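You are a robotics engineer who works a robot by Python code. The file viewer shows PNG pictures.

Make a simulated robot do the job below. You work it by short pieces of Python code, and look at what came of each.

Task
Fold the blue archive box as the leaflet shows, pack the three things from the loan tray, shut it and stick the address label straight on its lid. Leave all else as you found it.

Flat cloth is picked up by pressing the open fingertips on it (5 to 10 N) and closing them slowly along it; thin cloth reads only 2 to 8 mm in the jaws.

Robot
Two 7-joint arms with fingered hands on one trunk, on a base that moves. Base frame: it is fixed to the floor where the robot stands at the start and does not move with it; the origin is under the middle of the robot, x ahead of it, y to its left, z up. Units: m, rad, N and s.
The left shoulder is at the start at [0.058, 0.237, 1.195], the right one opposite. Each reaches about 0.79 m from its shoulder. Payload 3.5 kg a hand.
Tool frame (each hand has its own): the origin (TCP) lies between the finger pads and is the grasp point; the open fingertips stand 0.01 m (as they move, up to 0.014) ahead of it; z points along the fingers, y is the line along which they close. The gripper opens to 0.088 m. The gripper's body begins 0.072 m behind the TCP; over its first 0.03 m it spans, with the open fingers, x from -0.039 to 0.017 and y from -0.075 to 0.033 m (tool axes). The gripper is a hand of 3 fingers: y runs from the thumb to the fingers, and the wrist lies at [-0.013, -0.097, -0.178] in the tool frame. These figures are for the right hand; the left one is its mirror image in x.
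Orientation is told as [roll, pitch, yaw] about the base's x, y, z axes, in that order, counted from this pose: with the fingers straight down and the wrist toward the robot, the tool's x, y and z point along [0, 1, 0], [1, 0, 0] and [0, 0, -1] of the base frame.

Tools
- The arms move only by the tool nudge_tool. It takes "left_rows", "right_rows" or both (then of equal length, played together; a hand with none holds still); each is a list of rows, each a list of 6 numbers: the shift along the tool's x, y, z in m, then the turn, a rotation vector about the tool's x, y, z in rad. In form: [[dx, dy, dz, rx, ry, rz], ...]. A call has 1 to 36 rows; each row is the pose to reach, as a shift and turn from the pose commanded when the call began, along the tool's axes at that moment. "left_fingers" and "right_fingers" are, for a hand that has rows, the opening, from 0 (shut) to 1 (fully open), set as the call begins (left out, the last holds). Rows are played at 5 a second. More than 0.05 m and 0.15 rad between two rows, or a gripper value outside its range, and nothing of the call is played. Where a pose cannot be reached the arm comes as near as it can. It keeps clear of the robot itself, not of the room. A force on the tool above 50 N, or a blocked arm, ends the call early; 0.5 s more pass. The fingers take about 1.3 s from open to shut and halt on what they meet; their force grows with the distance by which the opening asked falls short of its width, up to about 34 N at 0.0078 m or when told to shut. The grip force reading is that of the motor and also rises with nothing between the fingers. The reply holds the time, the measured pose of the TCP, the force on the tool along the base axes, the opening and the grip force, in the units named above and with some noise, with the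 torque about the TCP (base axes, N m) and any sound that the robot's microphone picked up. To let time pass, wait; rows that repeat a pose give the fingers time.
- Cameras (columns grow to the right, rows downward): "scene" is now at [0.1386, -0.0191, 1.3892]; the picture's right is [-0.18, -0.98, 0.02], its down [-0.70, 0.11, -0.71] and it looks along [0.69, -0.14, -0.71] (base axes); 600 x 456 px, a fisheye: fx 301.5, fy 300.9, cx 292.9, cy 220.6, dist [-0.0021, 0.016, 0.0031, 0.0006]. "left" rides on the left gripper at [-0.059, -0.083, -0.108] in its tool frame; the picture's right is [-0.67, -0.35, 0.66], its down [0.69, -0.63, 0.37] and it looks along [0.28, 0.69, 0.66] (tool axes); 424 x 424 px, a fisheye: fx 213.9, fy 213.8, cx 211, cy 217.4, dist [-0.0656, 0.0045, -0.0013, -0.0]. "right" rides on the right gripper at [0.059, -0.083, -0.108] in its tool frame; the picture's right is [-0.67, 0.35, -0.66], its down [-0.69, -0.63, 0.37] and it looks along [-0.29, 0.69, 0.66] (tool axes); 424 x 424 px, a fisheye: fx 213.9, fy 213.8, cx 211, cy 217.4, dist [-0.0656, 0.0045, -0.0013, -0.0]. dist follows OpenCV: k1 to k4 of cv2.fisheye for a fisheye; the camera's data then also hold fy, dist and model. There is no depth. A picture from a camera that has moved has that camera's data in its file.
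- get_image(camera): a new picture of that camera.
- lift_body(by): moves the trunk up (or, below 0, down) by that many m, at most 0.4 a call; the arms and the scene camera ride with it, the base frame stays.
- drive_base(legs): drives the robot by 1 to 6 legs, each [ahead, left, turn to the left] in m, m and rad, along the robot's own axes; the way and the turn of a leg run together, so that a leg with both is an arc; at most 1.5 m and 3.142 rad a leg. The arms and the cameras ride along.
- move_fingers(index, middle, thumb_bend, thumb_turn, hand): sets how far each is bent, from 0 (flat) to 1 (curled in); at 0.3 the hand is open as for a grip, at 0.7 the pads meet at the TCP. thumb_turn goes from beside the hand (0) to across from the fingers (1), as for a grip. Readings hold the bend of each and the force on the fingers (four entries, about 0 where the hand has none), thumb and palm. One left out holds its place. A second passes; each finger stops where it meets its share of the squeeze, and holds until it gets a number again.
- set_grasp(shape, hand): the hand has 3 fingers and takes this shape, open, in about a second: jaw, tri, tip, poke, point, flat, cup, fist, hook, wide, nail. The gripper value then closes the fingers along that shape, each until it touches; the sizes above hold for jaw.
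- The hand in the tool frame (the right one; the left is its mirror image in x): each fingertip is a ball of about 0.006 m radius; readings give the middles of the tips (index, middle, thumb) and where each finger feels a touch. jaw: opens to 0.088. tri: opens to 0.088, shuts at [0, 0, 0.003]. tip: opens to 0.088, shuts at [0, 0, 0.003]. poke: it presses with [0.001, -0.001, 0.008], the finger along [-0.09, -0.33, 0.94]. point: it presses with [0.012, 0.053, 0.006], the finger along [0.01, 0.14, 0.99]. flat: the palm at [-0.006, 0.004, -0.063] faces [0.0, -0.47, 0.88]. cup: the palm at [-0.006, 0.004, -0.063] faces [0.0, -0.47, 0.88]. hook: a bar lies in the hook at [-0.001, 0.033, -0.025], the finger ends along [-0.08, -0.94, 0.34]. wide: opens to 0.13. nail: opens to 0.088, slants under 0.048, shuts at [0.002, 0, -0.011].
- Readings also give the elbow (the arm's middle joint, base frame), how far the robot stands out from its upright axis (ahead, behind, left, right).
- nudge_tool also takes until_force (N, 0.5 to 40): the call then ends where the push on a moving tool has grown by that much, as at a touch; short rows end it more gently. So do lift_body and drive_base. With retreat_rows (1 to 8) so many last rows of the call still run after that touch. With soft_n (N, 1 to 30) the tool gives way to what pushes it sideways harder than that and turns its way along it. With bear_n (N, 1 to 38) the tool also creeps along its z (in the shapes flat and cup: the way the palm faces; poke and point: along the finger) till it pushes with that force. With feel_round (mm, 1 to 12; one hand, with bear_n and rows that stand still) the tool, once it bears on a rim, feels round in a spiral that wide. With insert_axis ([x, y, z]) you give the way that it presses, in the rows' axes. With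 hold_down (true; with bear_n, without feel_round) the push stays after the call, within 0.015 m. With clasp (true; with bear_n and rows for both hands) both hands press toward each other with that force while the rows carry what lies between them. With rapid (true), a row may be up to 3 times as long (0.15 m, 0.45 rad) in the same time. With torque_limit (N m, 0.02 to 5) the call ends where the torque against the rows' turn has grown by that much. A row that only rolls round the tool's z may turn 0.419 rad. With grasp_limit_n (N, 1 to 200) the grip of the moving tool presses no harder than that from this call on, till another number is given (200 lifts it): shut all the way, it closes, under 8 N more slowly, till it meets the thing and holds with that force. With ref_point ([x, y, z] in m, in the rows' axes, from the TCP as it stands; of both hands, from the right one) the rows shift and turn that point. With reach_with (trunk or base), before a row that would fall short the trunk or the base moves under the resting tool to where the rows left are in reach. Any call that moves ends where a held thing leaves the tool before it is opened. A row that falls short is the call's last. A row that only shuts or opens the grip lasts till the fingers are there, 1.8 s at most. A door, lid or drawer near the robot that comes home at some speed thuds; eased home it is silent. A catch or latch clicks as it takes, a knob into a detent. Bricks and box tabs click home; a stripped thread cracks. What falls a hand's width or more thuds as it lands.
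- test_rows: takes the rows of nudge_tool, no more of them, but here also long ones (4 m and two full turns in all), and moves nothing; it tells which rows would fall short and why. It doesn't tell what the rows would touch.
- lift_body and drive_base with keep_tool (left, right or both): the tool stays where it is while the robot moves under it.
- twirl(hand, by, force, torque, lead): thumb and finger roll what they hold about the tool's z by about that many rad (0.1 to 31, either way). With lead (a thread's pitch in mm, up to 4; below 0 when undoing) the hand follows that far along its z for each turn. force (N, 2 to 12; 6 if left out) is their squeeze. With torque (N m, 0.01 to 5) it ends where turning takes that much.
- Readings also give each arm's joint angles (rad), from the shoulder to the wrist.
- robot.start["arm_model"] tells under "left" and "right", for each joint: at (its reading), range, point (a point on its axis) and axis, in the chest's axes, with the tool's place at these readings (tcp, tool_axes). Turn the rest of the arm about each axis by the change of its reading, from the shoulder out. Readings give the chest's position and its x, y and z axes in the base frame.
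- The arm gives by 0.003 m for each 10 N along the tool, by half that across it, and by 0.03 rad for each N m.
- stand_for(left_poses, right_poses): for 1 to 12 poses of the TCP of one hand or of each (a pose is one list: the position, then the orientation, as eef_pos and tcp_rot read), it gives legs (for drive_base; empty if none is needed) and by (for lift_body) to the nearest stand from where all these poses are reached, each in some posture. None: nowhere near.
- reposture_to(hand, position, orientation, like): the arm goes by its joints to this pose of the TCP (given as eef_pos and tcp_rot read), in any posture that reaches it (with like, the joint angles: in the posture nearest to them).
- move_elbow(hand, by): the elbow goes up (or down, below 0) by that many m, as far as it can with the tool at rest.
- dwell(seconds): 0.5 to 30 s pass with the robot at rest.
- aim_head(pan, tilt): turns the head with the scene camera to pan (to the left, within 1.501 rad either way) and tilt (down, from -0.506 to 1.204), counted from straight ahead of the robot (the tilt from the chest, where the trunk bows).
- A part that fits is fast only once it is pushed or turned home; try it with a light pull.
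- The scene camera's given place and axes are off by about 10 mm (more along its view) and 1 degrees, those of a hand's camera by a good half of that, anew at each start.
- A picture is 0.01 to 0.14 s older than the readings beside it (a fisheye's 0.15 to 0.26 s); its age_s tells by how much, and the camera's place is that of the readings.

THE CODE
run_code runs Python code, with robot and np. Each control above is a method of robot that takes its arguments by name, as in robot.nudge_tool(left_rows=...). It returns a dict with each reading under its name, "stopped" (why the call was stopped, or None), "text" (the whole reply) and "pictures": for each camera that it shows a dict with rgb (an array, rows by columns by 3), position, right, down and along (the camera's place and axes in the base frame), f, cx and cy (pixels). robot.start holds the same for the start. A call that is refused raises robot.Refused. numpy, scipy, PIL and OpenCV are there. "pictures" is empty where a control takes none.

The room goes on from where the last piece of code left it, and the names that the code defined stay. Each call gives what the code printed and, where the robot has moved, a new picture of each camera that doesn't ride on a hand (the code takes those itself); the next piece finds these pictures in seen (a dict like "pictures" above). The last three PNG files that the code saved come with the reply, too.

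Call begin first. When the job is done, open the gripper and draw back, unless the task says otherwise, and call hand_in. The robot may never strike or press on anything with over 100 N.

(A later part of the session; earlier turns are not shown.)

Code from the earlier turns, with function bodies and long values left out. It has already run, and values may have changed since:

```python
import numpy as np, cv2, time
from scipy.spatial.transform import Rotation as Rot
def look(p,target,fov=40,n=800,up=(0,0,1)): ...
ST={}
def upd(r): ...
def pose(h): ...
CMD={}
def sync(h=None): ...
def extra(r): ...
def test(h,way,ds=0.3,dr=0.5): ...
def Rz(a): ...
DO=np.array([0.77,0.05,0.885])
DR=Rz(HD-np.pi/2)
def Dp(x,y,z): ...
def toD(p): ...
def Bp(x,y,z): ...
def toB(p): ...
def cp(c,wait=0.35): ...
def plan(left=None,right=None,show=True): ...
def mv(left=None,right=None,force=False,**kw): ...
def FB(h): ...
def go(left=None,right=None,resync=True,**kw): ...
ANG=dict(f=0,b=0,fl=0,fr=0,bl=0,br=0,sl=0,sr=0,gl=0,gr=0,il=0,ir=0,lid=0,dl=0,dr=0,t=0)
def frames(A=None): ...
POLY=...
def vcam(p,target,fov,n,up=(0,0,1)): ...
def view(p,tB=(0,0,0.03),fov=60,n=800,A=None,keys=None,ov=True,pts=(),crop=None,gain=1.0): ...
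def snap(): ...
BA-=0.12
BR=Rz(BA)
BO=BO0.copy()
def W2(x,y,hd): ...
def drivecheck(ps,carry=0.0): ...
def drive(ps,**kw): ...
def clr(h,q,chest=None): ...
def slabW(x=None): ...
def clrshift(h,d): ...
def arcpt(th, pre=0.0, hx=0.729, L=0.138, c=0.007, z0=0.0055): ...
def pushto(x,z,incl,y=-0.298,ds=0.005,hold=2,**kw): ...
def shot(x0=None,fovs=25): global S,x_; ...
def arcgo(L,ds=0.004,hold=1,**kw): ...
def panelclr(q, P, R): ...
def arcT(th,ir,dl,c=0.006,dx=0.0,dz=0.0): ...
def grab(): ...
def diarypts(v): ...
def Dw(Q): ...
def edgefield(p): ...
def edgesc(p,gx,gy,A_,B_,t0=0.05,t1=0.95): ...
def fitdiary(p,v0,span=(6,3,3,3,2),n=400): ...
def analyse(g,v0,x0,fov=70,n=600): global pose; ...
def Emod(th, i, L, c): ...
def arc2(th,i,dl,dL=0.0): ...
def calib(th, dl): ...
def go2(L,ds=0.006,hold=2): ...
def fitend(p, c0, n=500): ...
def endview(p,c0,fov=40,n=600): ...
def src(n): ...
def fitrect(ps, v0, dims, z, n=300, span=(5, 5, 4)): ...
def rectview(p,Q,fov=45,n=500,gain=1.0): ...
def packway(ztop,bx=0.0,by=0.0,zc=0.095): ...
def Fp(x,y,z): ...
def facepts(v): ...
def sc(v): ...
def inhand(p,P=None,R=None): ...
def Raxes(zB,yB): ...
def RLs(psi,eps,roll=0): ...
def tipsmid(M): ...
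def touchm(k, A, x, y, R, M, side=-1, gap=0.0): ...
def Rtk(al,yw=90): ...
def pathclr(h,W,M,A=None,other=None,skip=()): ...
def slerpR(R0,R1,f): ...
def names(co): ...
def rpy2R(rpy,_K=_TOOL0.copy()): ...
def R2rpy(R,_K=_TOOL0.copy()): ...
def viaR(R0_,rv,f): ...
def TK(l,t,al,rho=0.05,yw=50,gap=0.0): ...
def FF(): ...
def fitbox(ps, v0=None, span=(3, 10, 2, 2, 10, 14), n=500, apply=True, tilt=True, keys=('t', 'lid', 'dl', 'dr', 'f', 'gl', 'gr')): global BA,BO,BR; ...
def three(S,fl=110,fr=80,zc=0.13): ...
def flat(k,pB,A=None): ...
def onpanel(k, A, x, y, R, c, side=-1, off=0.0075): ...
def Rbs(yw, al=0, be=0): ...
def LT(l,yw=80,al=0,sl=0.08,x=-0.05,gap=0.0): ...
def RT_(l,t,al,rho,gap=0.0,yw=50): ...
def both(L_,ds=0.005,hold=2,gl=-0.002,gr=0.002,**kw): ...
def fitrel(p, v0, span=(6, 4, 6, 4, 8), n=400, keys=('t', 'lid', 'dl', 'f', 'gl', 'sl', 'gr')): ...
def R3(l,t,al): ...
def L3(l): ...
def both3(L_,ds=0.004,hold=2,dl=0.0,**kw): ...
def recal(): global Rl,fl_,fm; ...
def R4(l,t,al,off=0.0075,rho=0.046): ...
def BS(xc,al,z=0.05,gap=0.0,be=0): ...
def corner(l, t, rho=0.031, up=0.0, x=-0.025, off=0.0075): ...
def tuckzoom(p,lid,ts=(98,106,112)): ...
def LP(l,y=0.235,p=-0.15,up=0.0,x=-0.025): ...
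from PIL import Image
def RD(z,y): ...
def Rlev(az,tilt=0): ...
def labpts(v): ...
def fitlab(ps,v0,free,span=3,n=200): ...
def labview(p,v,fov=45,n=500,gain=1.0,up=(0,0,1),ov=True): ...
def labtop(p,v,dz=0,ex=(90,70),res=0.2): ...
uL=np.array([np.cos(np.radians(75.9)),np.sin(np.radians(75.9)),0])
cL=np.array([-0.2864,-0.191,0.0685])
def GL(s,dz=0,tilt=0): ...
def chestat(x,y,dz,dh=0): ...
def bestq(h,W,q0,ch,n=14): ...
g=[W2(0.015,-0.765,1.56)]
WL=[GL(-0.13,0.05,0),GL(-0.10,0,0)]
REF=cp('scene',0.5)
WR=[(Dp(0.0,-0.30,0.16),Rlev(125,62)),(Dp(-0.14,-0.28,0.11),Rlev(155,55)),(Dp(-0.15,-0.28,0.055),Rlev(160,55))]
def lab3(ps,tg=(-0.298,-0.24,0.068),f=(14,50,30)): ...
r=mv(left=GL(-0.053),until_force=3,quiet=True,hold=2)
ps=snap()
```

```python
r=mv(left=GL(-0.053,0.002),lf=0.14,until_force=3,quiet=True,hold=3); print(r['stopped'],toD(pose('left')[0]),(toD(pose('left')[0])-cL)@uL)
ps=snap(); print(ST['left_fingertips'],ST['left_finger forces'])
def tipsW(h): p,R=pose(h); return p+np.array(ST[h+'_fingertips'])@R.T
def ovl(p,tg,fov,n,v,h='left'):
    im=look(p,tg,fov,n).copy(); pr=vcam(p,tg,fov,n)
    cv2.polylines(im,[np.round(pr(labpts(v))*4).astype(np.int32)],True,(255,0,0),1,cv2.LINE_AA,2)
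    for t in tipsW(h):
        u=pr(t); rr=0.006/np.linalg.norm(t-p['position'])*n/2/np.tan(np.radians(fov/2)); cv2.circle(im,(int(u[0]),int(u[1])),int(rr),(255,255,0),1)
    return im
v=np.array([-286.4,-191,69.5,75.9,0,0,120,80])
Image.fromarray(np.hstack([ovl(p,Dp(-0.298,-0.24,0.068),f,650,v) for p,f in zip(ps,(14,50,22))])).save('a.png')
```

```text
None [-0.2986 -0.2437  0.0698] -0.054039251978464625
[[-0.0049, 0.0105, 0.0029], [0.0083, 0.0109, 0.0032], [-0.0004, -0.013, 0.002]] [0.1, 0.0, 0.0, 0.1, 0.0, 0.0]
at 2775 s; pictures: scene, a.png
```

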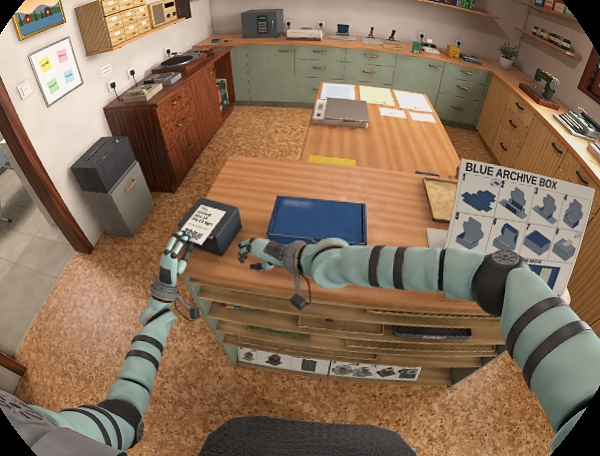

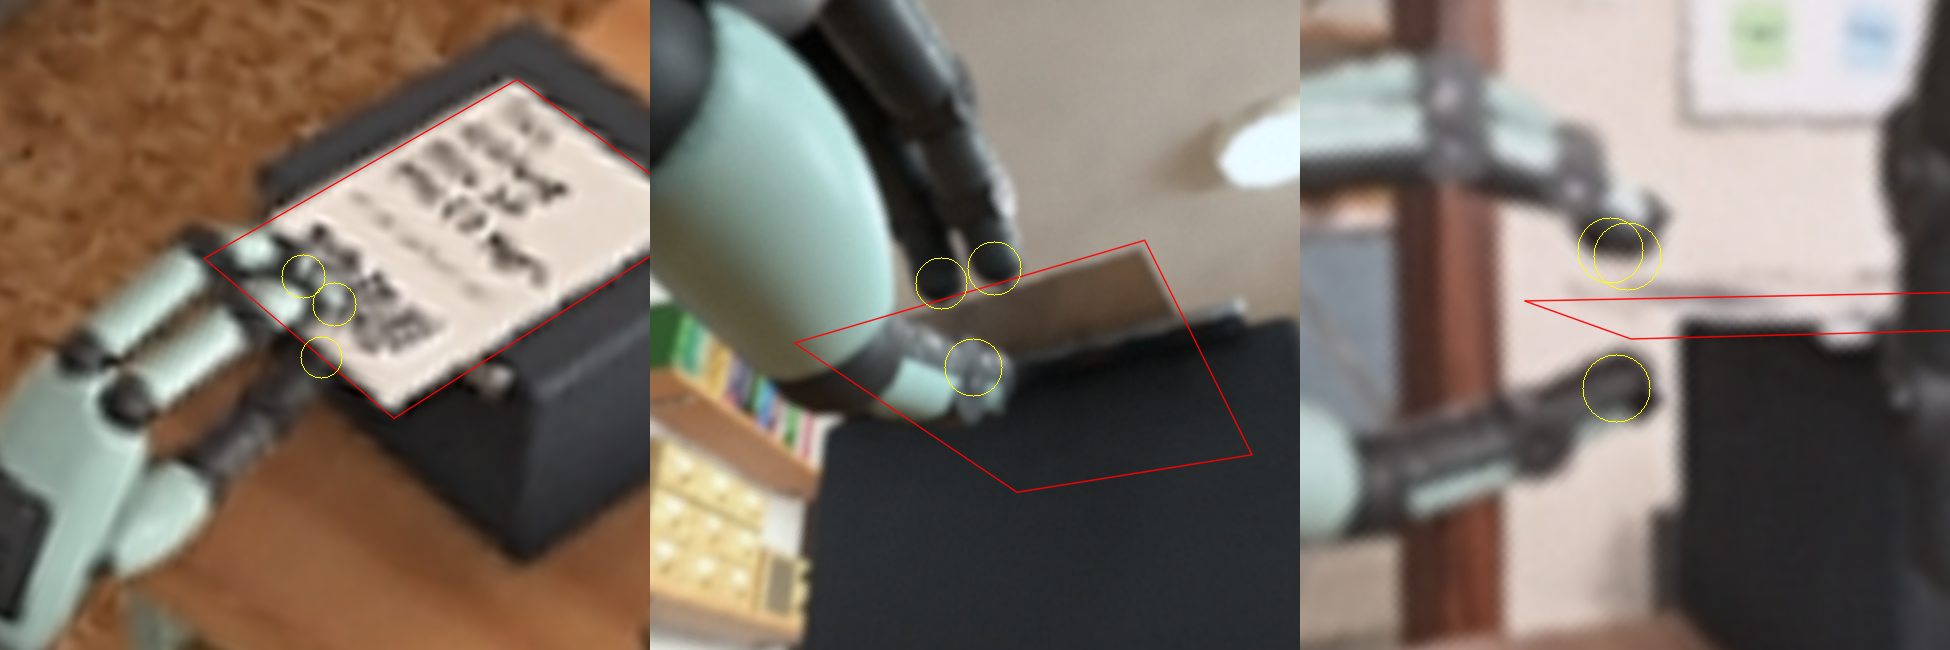

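```python
r=mv(left=GL(-0.048,0.002),until_force=2,quiet=True,hold=2); print(r['stopped'],toD(pose('left')[0]),(toD(pose('left')[0])-cL)@uL)
ps=snap(); print(ST['left_fingertips'],ST['left_finger forces'],FB('left'))
lab3(ps,f=(10,36,16))
```

```text
None [-0.2989 -0.2377  0.071 ] -0.048303981927435936
[[-0.0056, 0.0118, 0.0037], [0.0088, 0.0123, 0.0022], [0.0004, -0.0126, 0.0019]] [0.0, 0.0, 0.1, 0.0, 0.0, 0.0] [-0.3333 -0.5375  0.    ]
at 2776 s; pictures: scene, a.png
```

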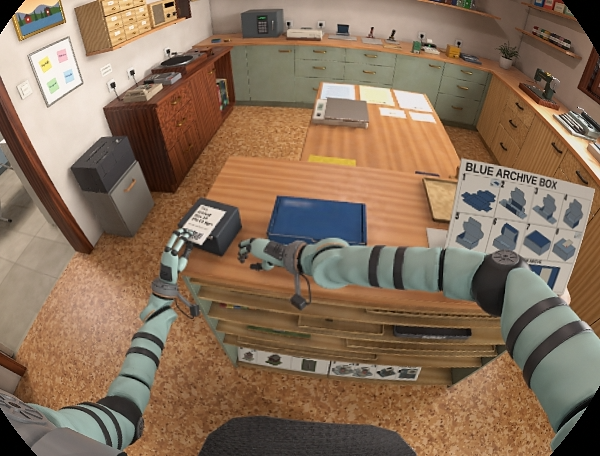

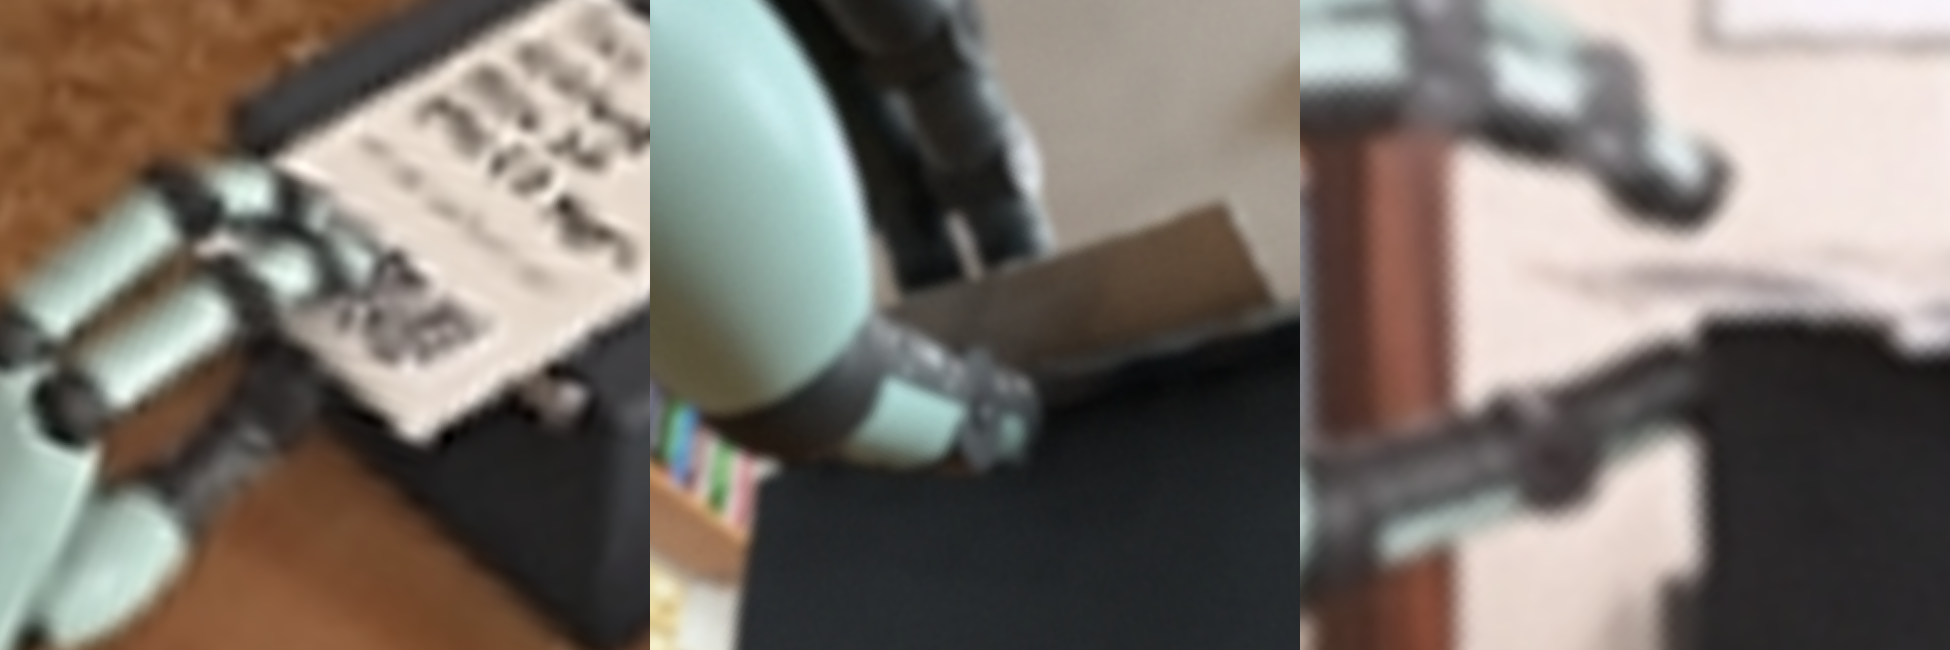

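```python
r=go(left=(None,None),lf=0.0,resync=False,hold=6,grasp_limit_n=6,quiet=True); print(r['stopped'])
print(ST['left_width'],ST['left_grasp_force'],ST['left_fingertips'],ST['left_finger forces'],ST['left_touch'],FB('left'))
ps=snap(); lab3(ps,tg=(-0.292,-0.215,0.068),f=(16,50,24))
```

```text
None
0.0 5.9 [[-0.005, 0.0043, 0.0035], [0.0095, 0.0055, 0.0025], [-0.0001, -0.0037, 0.002]] [3.9, 1.3, 0.0, 0.0, 5.0, 0.0] [[-0.0036, -0.0007, 0.0028], [0.0102, 0.0012, 0.0028], [0.0, 0.0003, 0.0014]] [-0.5606  0.236   0.1   ]
at 2778 s; pictures: scene, a.png
```

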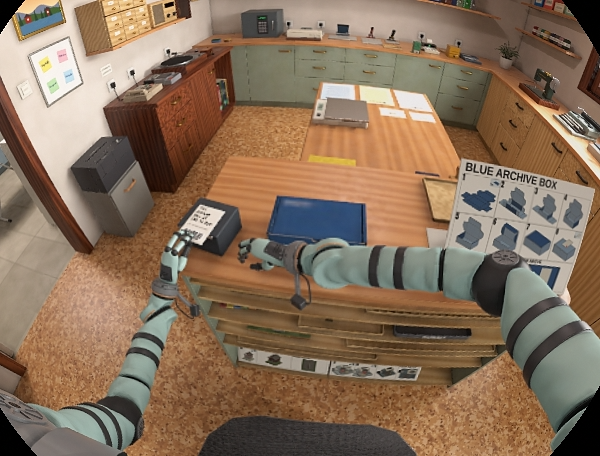

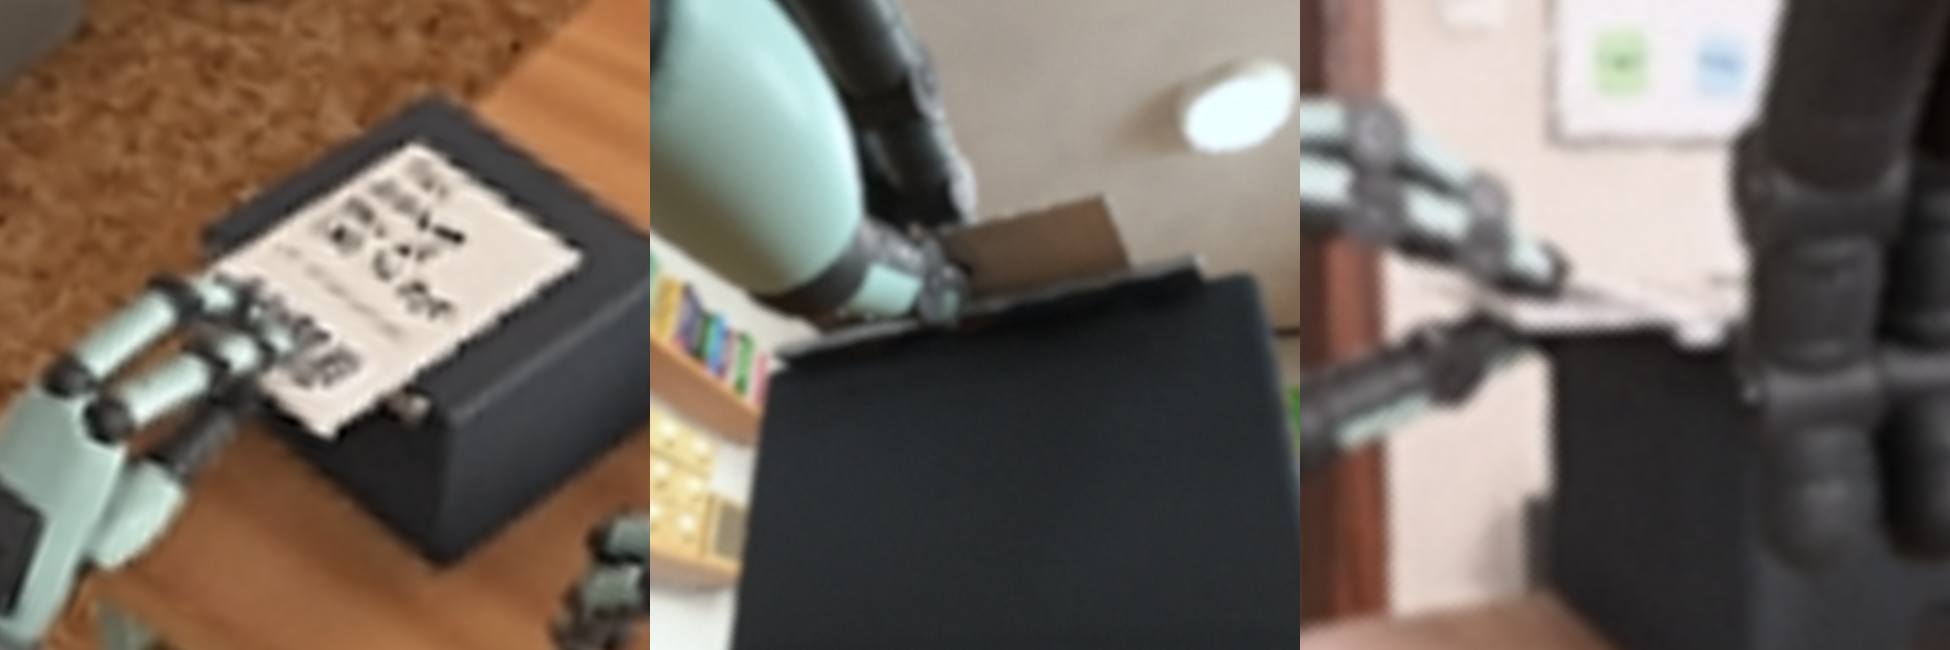

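```python
for dz in (0.006,0.010,0.014):
    r=go(left=GL(-0.048,dz),resync=False,until_force=4,quiet=True,hold=2); print(dz,r['stopped'],ST['left_mean force'],ST['left_finger forces'],extra(r)[:200])
ps=snap(); lab3(ps,tg=(-0.292,-0.215,0.075),f=(16,60,24))
```

```text
0.006 None [0.27, 0.07, 0.4] [3.7, 1.3, 0.0, 0.0, 5.1, 0.0] left joints allow a turn about the tool's z of: [3.142, -1.222]
0.01 None [-0.19, -0.47, 0.06] [3.9, 1.3, 0.0, 0.0, 5.1, 0.0] left joints allow a turn about the tool's z of: [3.142, -1.222]
0.014 None [-0.23, -0.05, 0.23] [3.8, 1.3, 0.1, 0.1, 5.1, 0.0] left joints allow a turn about the tool's z of: [3.142, -1.222]
at 2780 s; pictures: scene, a.png
```

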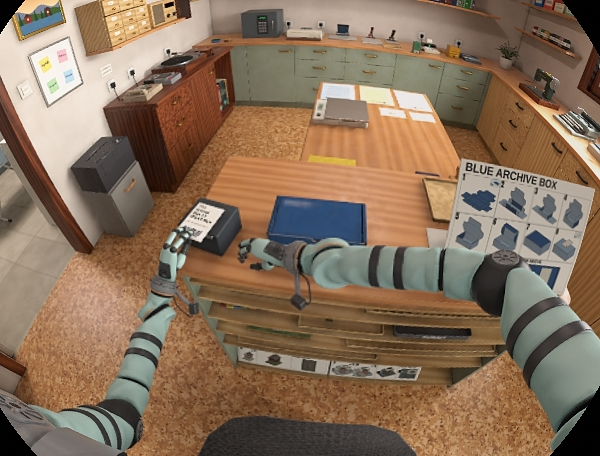

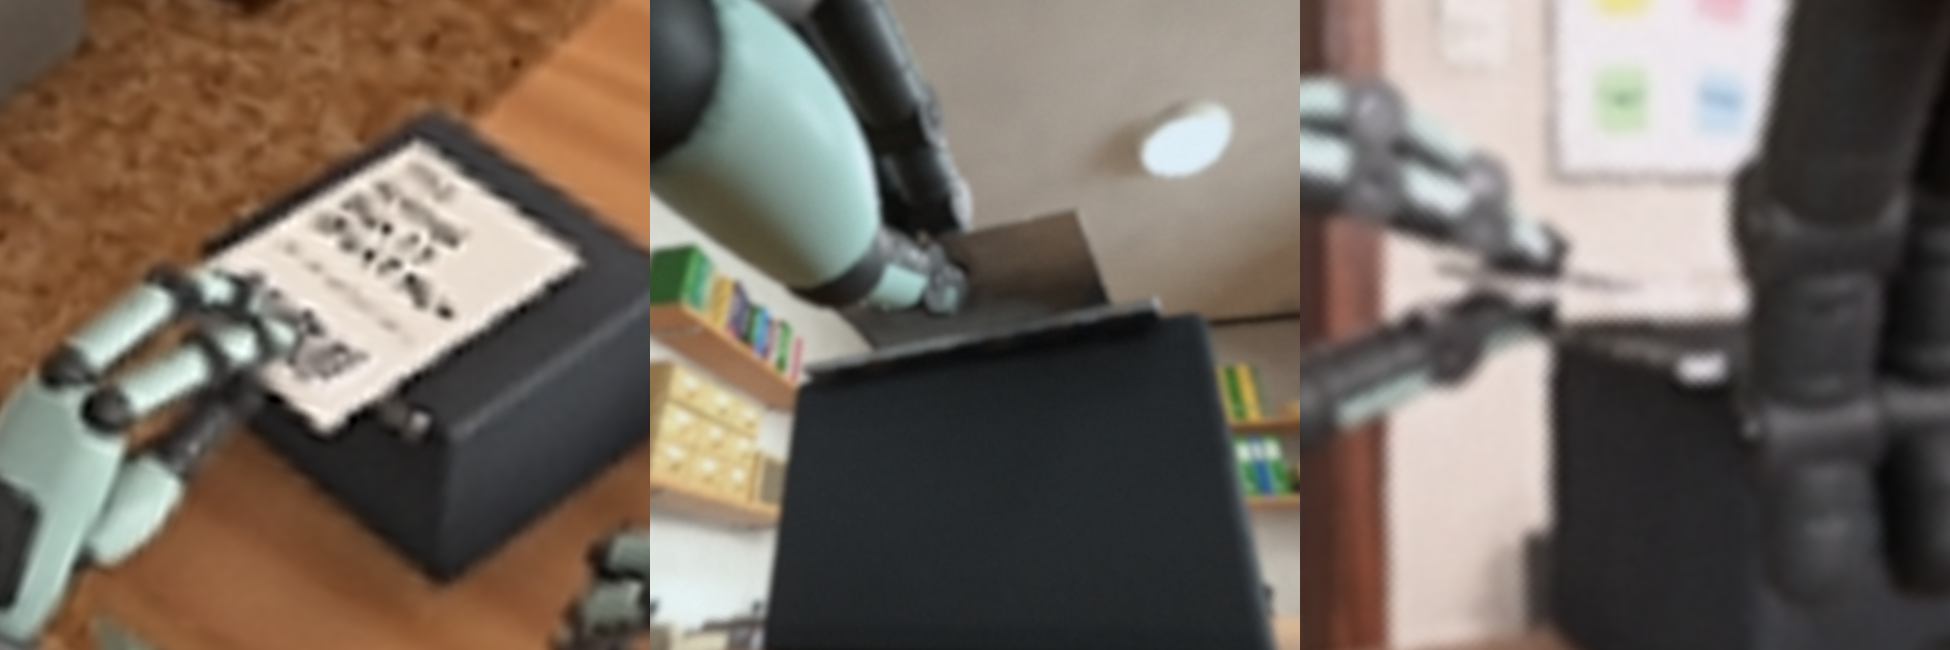

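```python
for dz in (0.025,0.04,0.06):
    r=go(left=GL(-0.048,dz),resync=False,until_force=4,quiet=True,hold=2); print(dz,r['stopped'],ST['left_mean force'],ST['left_finger forces'])
r=mv(right=(Dp(-0.13,-0.30,0.12),Rlev(150,55)),quiet=True)
ps=snap(); lab3(ps,tg=(-0.288,-0.195,0.115),f=(20,70,36))
```

```text
0.025 None [0.03, 0.48, 0.58] [3.8, 1.4, 0.0, 0.0, 5.1, 0.0]
0.04 None [-0.14, 0.05, -0.29] [3.5, 1.6, 0.0, 0.0, 5.1, 0.1]
0.06 None [-0.05, 0.13, 0.2] [3.5, 1.6, 0.0, 0.0, 5.1, 0.0]
at 2785 s; pictures: scene, a.png
```

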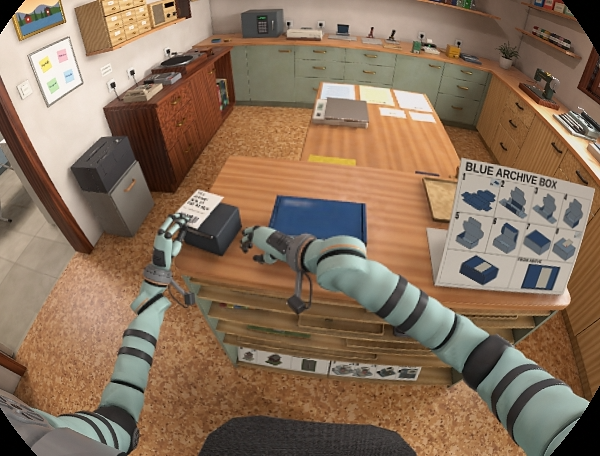

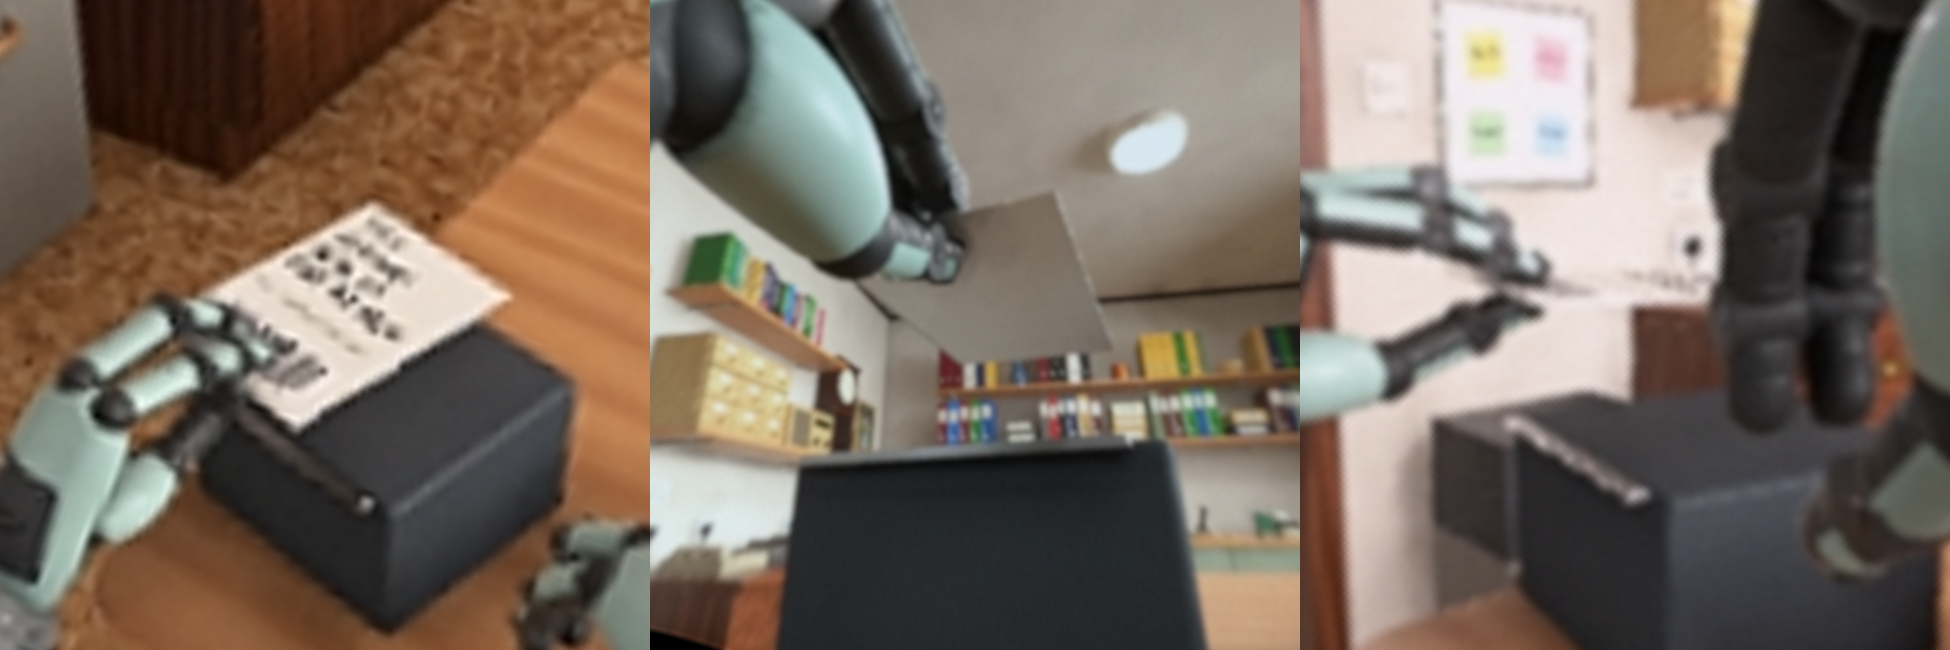

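```python
WR=[(Dp(-0.02,-0.32,0.17),Rlev(125,62)),(Dp(0.16,-0.27,0.17),Rlev(125,62))]
plan(right=WR); r=mv(right=WR,quiet=True)
ps=snap()
pT=toD(pose('left')[0]); v0=np.r_[(pT+uL*0.052)*1000,75.9,0,0,120,80]
v1,s=fitlab([ps[0]],v0,[0,1,3,4,5],3); print(v0.round(1),v1.round(1),s)
v2,s=fitlab([ps[1]],v0,[0,1,2,3,4,5],2); print(v2.round(1),s)
v3,s=fitlab(ps[:2],v0,[0,1,2,3,4,5],2); print(v3.round(1),s)
Image.fromarray(np.hstack([labview(ps[0],v1,16,600),labview(ps[1],v2,60,600),labview(ps[1],v2,60,600,ov=False)])).save('a.png')
```

```text
right {'ik': 0.0, 'leaflet': 0.152, 'holder': 0.178, 'table': 0.173} q [ 0.41  0.7  -0.32  2.08  1.03 -1.08  0.44] elbow [ 0.45 -0.46  0.17]
arm-arm 0.186
[-280.9 -186.   126.7   75.9    0.     0.   120.    80. ] [-281.5 -194.4  126.7   77.1    4.3    2.1  120.    80. ] 1.7265963522146093
[-282.6 -179.6  128.3   76.5    3.7   -6.2  120.    80. ] 0.5753968939814764
[-283.3 -190.9  123.2   76.4    2.9    1.1  120.    80. ] 1.1068978461269599
at 2788 s; pictures: scene, a.png
```

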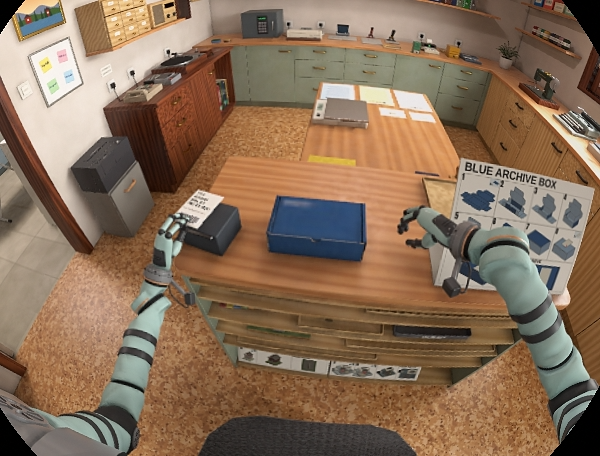

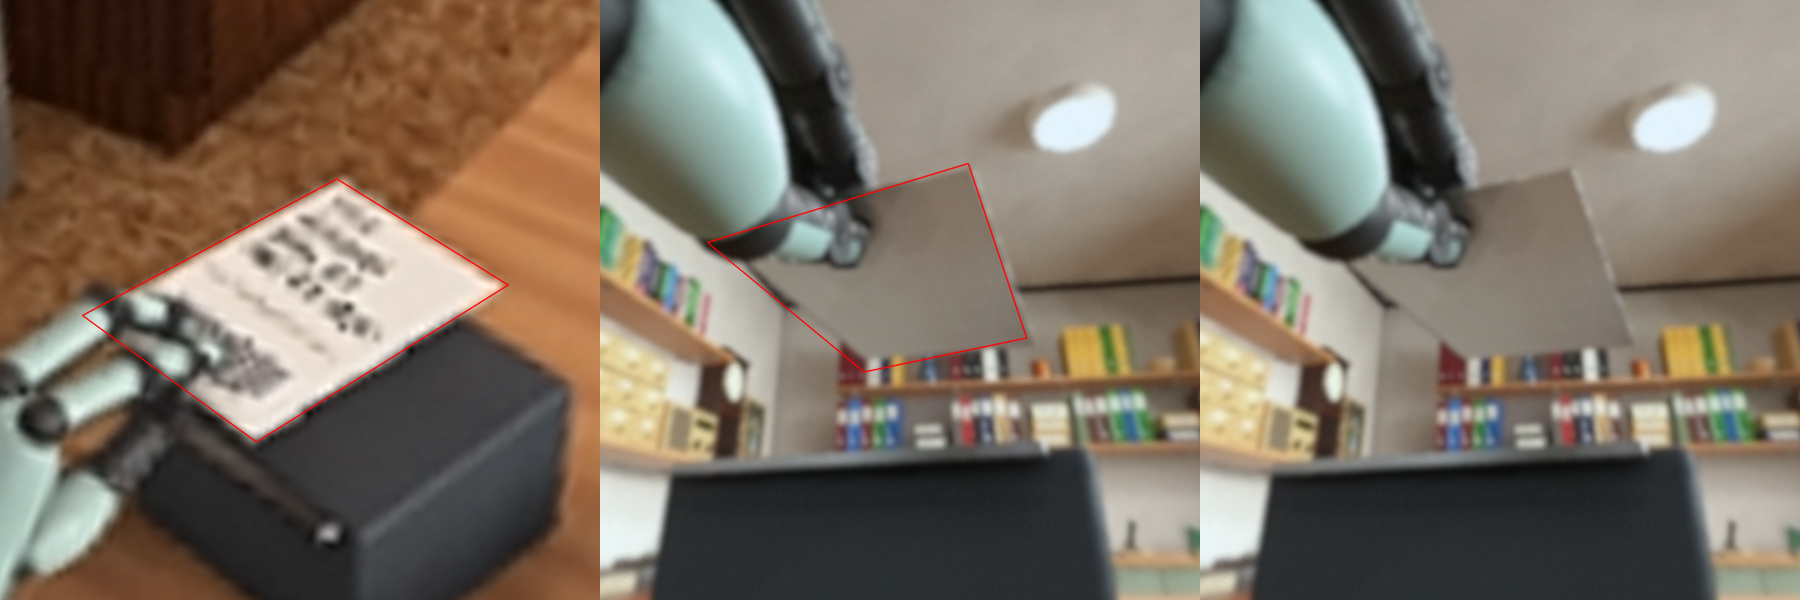

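```python
print(toD(BO),BA-0.265)
v=fitbox([ps[0]],span=(4,6,2,0,1,0),tilt=False,keys=('f','gl','gr','lid'),apply=False)
v=fitbox([REF],span=(4,6,2,0,1,0),tilt=False,keys=('f','gl','gr','lid'),apply=False)
F=frames(ANG)
for k in ('lid','f','gl','gr','b','sl','sr'):
    Pl=np.array(POLY[k],float)*0.001; Q=np.c_[Pl,np.zeros(len(Pl)),np.ones(len(Pl))]@F[k].T; print(k,(Q[:,:3].min(0)*1000).round(1),(Q[:,:3].max(0)*1000).round(1))
Image.fromarray(view(ps[0],(0,0,0.04),26,900,keys=('f','gl','gr','lid'))).save('a.png')
```

```text
[-0.005  -0.1387 -0.003 ] -0.0317532774422469
fitbox [-0.4 -2.2 -0.1  0.6 94.2 90. ] 1.1
fitbox [ 0.  -3.1 -0.1  0.4 94.3 89.1] 1.1
lid [-103.   -62.8   64.9] [103.   68.1  69.5]
f [-111.   -67.5    0. ] [111.  -65.2  66.5]
gl [-114.5  -64.    68.5] [-106.5   64.    68.5]
gr [106.5 -64.   68.5] [114.5  64.   68.5]
b [-111.    67.5    0. ] [111.   68.1  69.5]
sl [-114.5  -68.     0. ] [-114.5   68.    68.5]
sr [114.5 -68.    0. ] [114.5  68.   68.5]
at 2788 s; pictures: a.png
```

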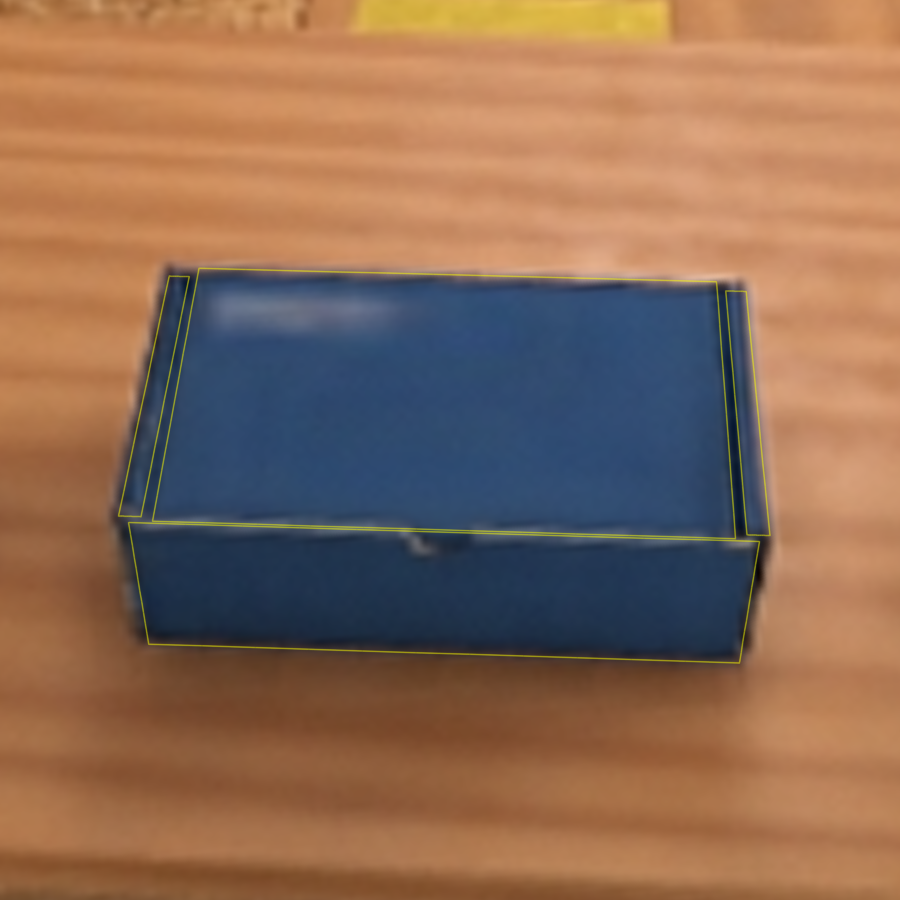

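```python
code='''
def labT(v):
    R=Rz(np.radians(v[3]))@Rot.from_euler('y',np.radians(v[4])).as_matrix()@Rot.from_euler('x',np.radians(v[5])).as_matrix()
    return DO+DR@(np.array(v[:3])*0.001),DR@R
def Tlab(P,R,L=120,W=80):
    e=Rot.from_matrix(DR.T@R).as_euler('ZYX',degrees=True); return np.r_[(P-DO)@DR*1000,e,L,W]
def sethold(v):
    global LH
    P,R=labT(v); p,Rt=CMD['left']; LH=(Rt.T@(P-p),Rt.T@R)
def labnow():
    p,Rt=CMD['left']; return Tlab(p+Rt@LH[0],Rt@LH[1])
def HP(x,y,z,pitch,yaw=0,roll=0):
    # hand pose which puts the middle of the label's far edge at B(x,y,z)
    R=BR@Rz(np.radians(90+yaw))@Rot.from_euler('y',np.radians(pitch)).as_matrix()@Rot.from_euler('x',np.radians(roll)).as_matrix()
    P=Bp(x,y,z)-R[:,0]*0.06; Rt=R@LH[1].T; return (P-Rt@LH[0],Rt)
def labB(v):
    Q=labpts(v); Q=np.array([toB(q) for q in Q])*1000; far=(Q[1]+Q[2])/2; near=(Q[0]+Q[3])/2
    return 'far',far.round(1).tolist(),'near',near.round(1).tolist(),'yaw',round(v[3]-np.degrees(BA-0.265)-90,2),'pitch',round(v[4],1),'roll',round(v[5],1)
'''
open('h39.py','w').write(code); exec(code)
print(toD(CMD['left'][0]),toD(pose('left')[0]))
sethold([-283.0,-189,124.5,76.5,3.3,1.2,120,80]); print(LH[0].round(4),LH[1].round(3))
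WL=[(Dp(-0.28,-0.25,0.165),Rlev(78,3)),(Dp(-0.14,-0.23,0.17),Rlev(83,6)),HP(0.019,0.062,0.125,12)]
plan(left=WL); print(test('left',WL+[HP(0.019,0.062,0.071,16)],0.03,0.14)[:200]); print(toB(WL[-1][0]))
```

```text
[-0.2981 -0.2376  0.1285] [-0.2935 -0.2364  0.1267]
[-0.0028 -0.004   0.0508] [[ 0.01   1.    -0.02 ]
 [-0.058  0.021  0.998]
 [ 0.998 -0.009  0.058]]
left {'ik': 0.0, 'leaflet': 0.219, 'holder': 0.097, 'table': 0.067} q [ 0.32 -0.36 -0.12  1.23  0.01  0.69 -0.72] elbow [-0.09 -0.51  0.11]
arm-arm 0.135
every row is in reach
left fingertips at the last pose, as now bent (base frame): [[0.83, -0.119, 0.988], [0.817, -0.122, 0.988], [0.827, -0.123, 0.979]]
[ 0.0156 -0.0463  0.149 ]
at 2788 s; pictures: scene
```

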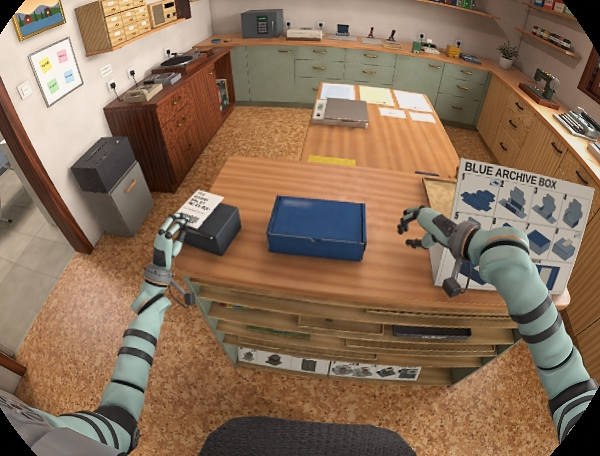

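```python
code='''
def mpose(n=5):
    A={'left':[],'right':[]}
    for i in range(n):
        upd(robot.dwell(seconds=0.5))
        for h in A: A[h].append(pose(h))
    for h in A:
        P=np.mean([a[0] for a in A[h]],0); R=Rot.from_matrix([a[1] for a in A[h]]).mean().as_matrix(); CMD[h]=(P,R)
    return {h:np.std([a[0] for a in A[h]],0).round(4) for h in A}
'''
open('h40.py','w').write(code); exec(code)
print(mpose(),toD(CMD['left'][0]))
sethold([-283.0,-189,124.5,76.5,3.3,1.2,120,80]); print(LH[0].round(4))
WL=[(Dp(-0.28,-0.25,0.165),Rlev(78,3)),(Dp(-0.14,-0.23,0.17),Rlev(83,6)),HP(0.019,0.062,0.125,12)]
r=mv(left=WL,ds=0.015,dr=0.06,quiet=True,resync=False); print(r['stopped'],ST['left_finger forces'])
c_=CMD['left'][0].copy(); print(mpose(3),(CMD['left'][0]-c_).round(4))
r=upd(robot.aim_head(pan=0.0,tilt=0.75))
ps=snap()
v0=labnow(); v1,s=fitlab([ps[0]],v0,[0,1,3,4,5],3); print(labB(v0)); print(labB(v1),s)
Image.fromarray(np.hstack([labview(ps[0],v1,26,650),labview(ps[1],v0,70,650),labview(ps[2],v0,50,650)])).save('a.png')
```

```text
{'left': array([0., 0., 0.]), 'right': array([0., 0., 0.])} [-0.2936 -0.2364  0.1267]
[ 0.0013 -0.0021  0.0486]
None [3.3, 1.5, 0.1, 0.0, 4.8, 0.0]
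{'left': array([0., 0., 0.]), 'right': array([0., 0., 0.])} [-0.0038 -0.0014  0.0023]
('far', [14.6, 61.4, 127.1], 'near', [15.0, -55.9, 152.3], 'yaw', np.float64(0.17), 'pitch', np.float64(12.1), 'roll', np.float64(-0.0))
('far', [19.0, 58.7, 125.1], 'near', [16.7, -57.7, 154.2], 'yaw', np.float64(-1.16), 'pitch', np.float64(14.1), 'roll', np.float64(-0.4)) 1.2670018804657213
at 2800 s; pictures: scene, a.png
```

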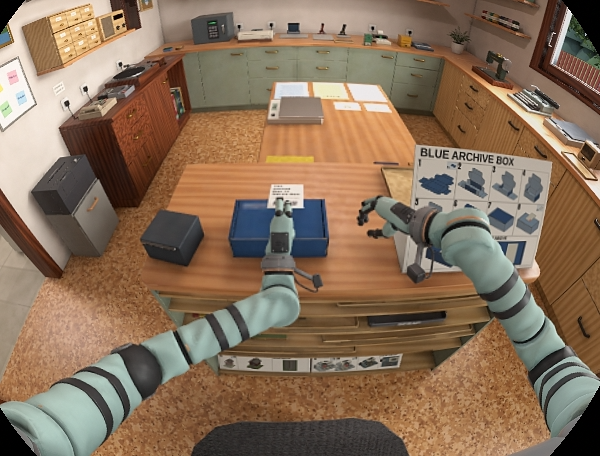

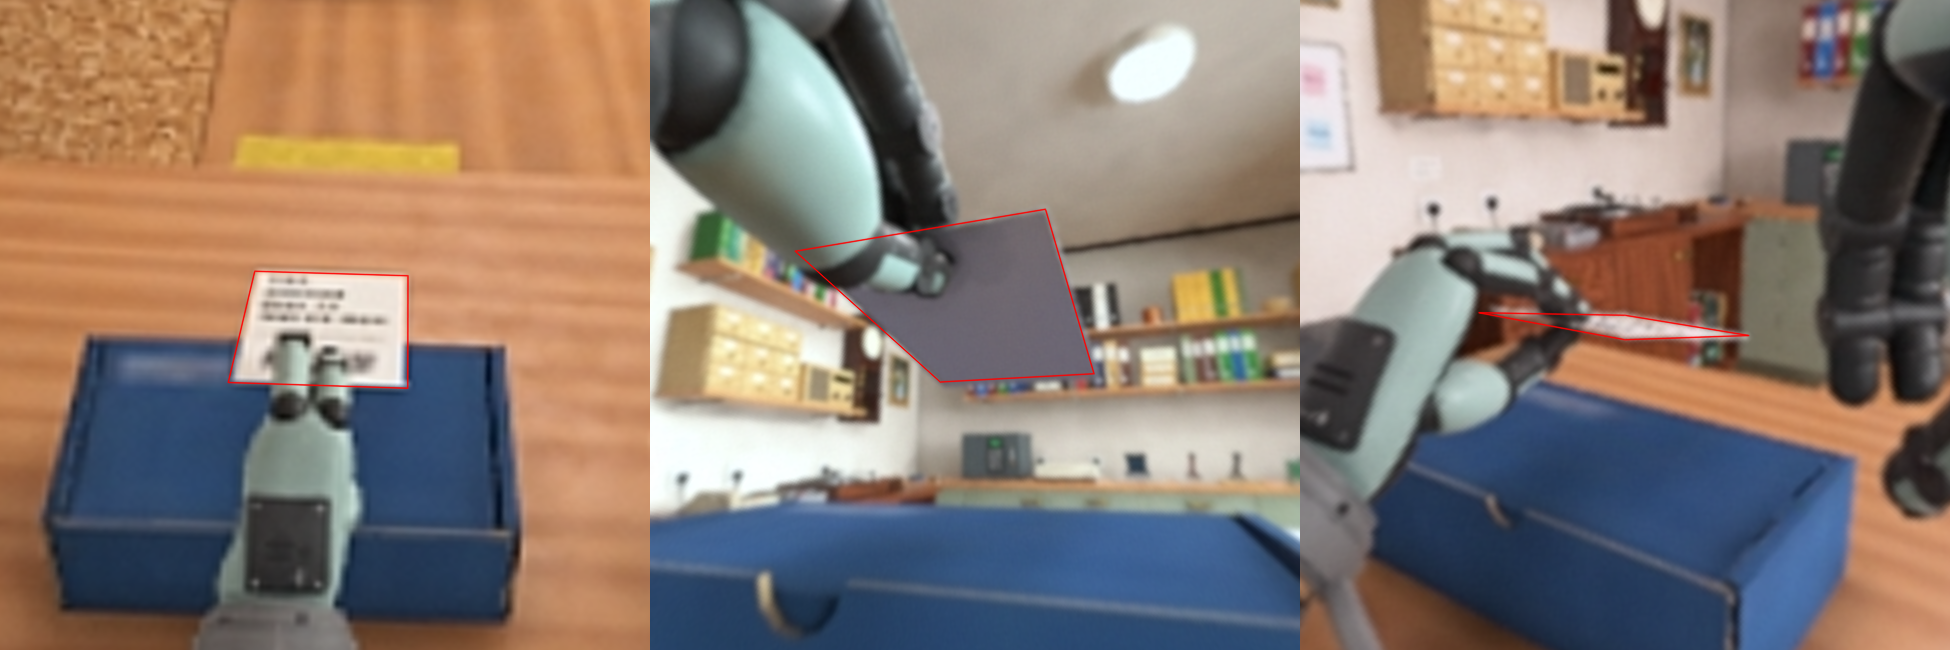

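```python
def RR(lean=25,yaw=90,pitch=0):
    a=np.radians(yaw); y=np.array([-np.sin(a),np.cos(a),0]); xx=np.array([-np.cos(a),-np.sin(a),0])
    z=np.array([0,0,-1.0])*np.cos(np.radians(lean))-xx*np.sin(np.radians(lean))
    return Raxes(z,y)@Rot.from_euler('x',np.radians(pitch)).as_matrix()
print((BR.T@RR()).round(2))
for lean in (10,20,30):
    W=(Bp(0.019,0.054,0.082),RR(lean)); 
    WR=[(Bp(0.13,-0.03,0.16),RR(lean,70)),(Bp(0.10,0.054,0.14),RR(lean)),W]
    print(lean); plan(right=WR,left=HP(0.019,0.062,0.075,16)); print(test('right',WR,0.03,0.14)[:330])
```

```text
[[-0.   -1.    0.  ]
 [-0.91  0.    0.42]
 [-0.42  0.   -0.91]]
10
left {'ik': 0.0, 'leaflet': 0.21, 'holder': 0.191, 'table': 0.033} q [ 0.66  0.14 -1.03  1.1   1.2   1.35 -1.41] elbow [-0.2  -0.41  0.14]
right {'ik': 0.0, 'leaflet': 0.097, 'holder': 0.323, 'table': 0.208} q [ 1.07  0.61 -0.69  1.29  1.67 -1.38 -0.21] elbow [ 0.38 -0.31  0.28]
arm-arm 0.1
right hand would fall short: row 10, 11, 12, 13, 14 (row 10: the arm is stretched; short by 0.024 m and 0.087 rad; the last pose is in reach with the trunk moved by -0.15 m; with reach_with the robot looks for a place from which the rows are in reach)
right fingertips at the last pose, as now bent (base frame): [[0.797, -0.034, 
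20
left {'ik': 0.0, 'leaflet': 0.21, 'holder': 0.191, 'table': 0.033} q [ 0.66  0.14 -1.03  1.1   1.2   1.35 -1.41] elbow [-0.2  -0.41  0.14]
right {'ik': 0.0, 'leaflet': 0.112, 'holder': 0.32, 'table': 0.205} q [ 1.01  0.63 -0.7   1.45  1.45 -1.31 -0.17] elbow [ 0.39 -0.32  0.27]
arm-arm 0.091
right hand would fall short: row 11, 12, 13, 14 (row 11: the arm is stretched; short by 0.024 m and 0.0 rad; the last pose is in reach with the trunk moved by -0.2 m; with reach_with the robot looks for a place from which the rows are in reach)
right fingertips at the last pose, as now bent (base frame): [[0.797, -0.033, 0.96], 
30
left {'ik': 0.0, 'leaflet': 0.21, 'holder': 0.191, 'table': 0.033} q [ 0.66  0.14 -1.03  1.1   1.2   1.35 -1.41] elbow [-0.2  -0.41  0.14]
right {'ik': 0.0, 'leaflet': 0.124, 'holder': 0.315, 'table': 0.2} q [ 0.95  0.64 -0.71  1.58  1.22 -1.24 -0.14] elbow [ 0.39 -0.33  0.26]
arm-arm 0.081
right hand would fall short: row 14 (row 14: the arm is stretched; short by 0.008 m and 0.0 rad; the last pose is in reach with the trunk moved by -0.1 m; with reach_with the robot looks for a place from which the rows are in reach)
right fingertips at the last pose, as now bent (base frame): [[0.796, -0.033, 0.959], [0.794, -0.
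at 2800 s; pictures: scene
```

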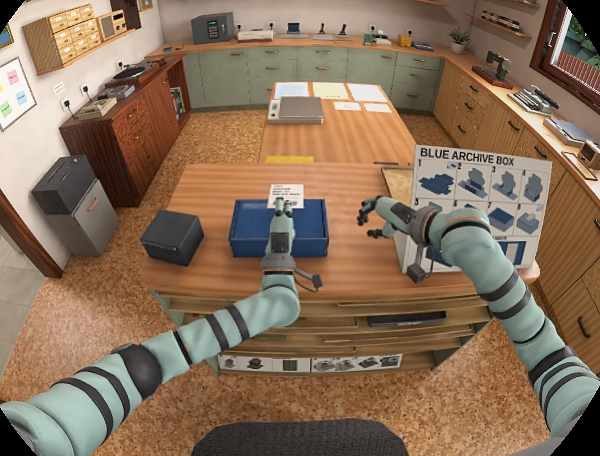

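```python
g=[W2(0.03,-0.69,1.60)]
print(drivecheck(g))
r=drive(g,keep_tool='both')
for h in ('left','right'): print(h,toB(pose(h)[0]),ST[h+'_joint angles'],toB(np.array(ST[h+'_elbow'])),{k:round(float(v),3) for k,v in clr(h,ST[h+'_joint angles']).items()})
print(ST['left_finger forces'])
for lean in (15,25):
    W=(Bp(0.019,0.054,0.082),RR(lean)); 
    WR=[(Bp(0.13,-0.03,0.16),RR(lean,70)),(Bp(0.10,0.054,0.14),RR(lean)),W]
    print(lean); plan(right=WR); print(test('right',WR,0.03,0.14)[:130])
WLt=[HP(0.019,0.062,0.071,16),HP(0.019,0.0,0.071,16)]
plan(left=WLt); print(test('left',WLt,0.03,0.14)[:200])
```

```text
[{'leaflet': 0.092, 'holder': 0.141, 'box': 0.019, 'base': 0.08}]
base D [ 0.029 -0.686  1.596] None
left [ 0.0134 -0.046   0.1502] [0.487, 0.26, -1.037, 1.552, 1.127, 1.354, -1.644] [-0.2406 -0.3899  0.119 ] {'leaflet': 0.221, 'holder': 0.188, 'table': 0.071}
right [ 0.1702 -0.128   0.1716] [0.183, 0.716, -0.288, 2.402, 0.885, -1.182, 0.627] [ 0.4761 -0.4256  0.1516] {'leaflet': 0.155, 'holder': 0.408, 'table': 0.219}
[3.5, 1.4, 0.0, 0.1, 4.9, 0.0]
15
right {'ik': 0.0, 'leaflet': 0.045, 'holder': 0.192, 'table': 0.129} q [ 1.11  0.26 -0.69  0.86  1.61 -1.24 -0.76] elbow [ 0.27 -0.22  0.26]
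arm-arm 0.082
every row is in reach
right fingertips at the last pose, as now bent (base frame): [[0.797, -0.035, 0.96], [0.793, -0.022, 0.963],
25
right {'ik': 0.0, 'leaflet': 0.055, 'holder': 0.189, 'table': 0.124} q [ 1.03  0.32 -0.74  1.08  1.42 -1.09 -0.72] elbow [ 0.3  -0.23  0.24]
arm-arm 0.071
every row is in reach
right fingertips at the last pose, as now bent (base frame): [[0.796, -0.034, 0.959], [0.793, -0.022, 0.965]
left {'ik': 0.0, 'leaflet': 0.21, 'holder': 0.189, 'table': 0.029} q [ 0.34  0.26 -1.12  1.59  1.05  1.41 -1.66] elbow [-0.24 -0.44  0.1 ]
arm-arm 0.145
every row is in reach
left fingertips at the last pose, as now bent (base frame): [[0.849, -0.176, 0.985], [0.836, -0.179, 0.986], [0.846, -0.18, 0.977]]
at 2803 s; pictures: scene
```

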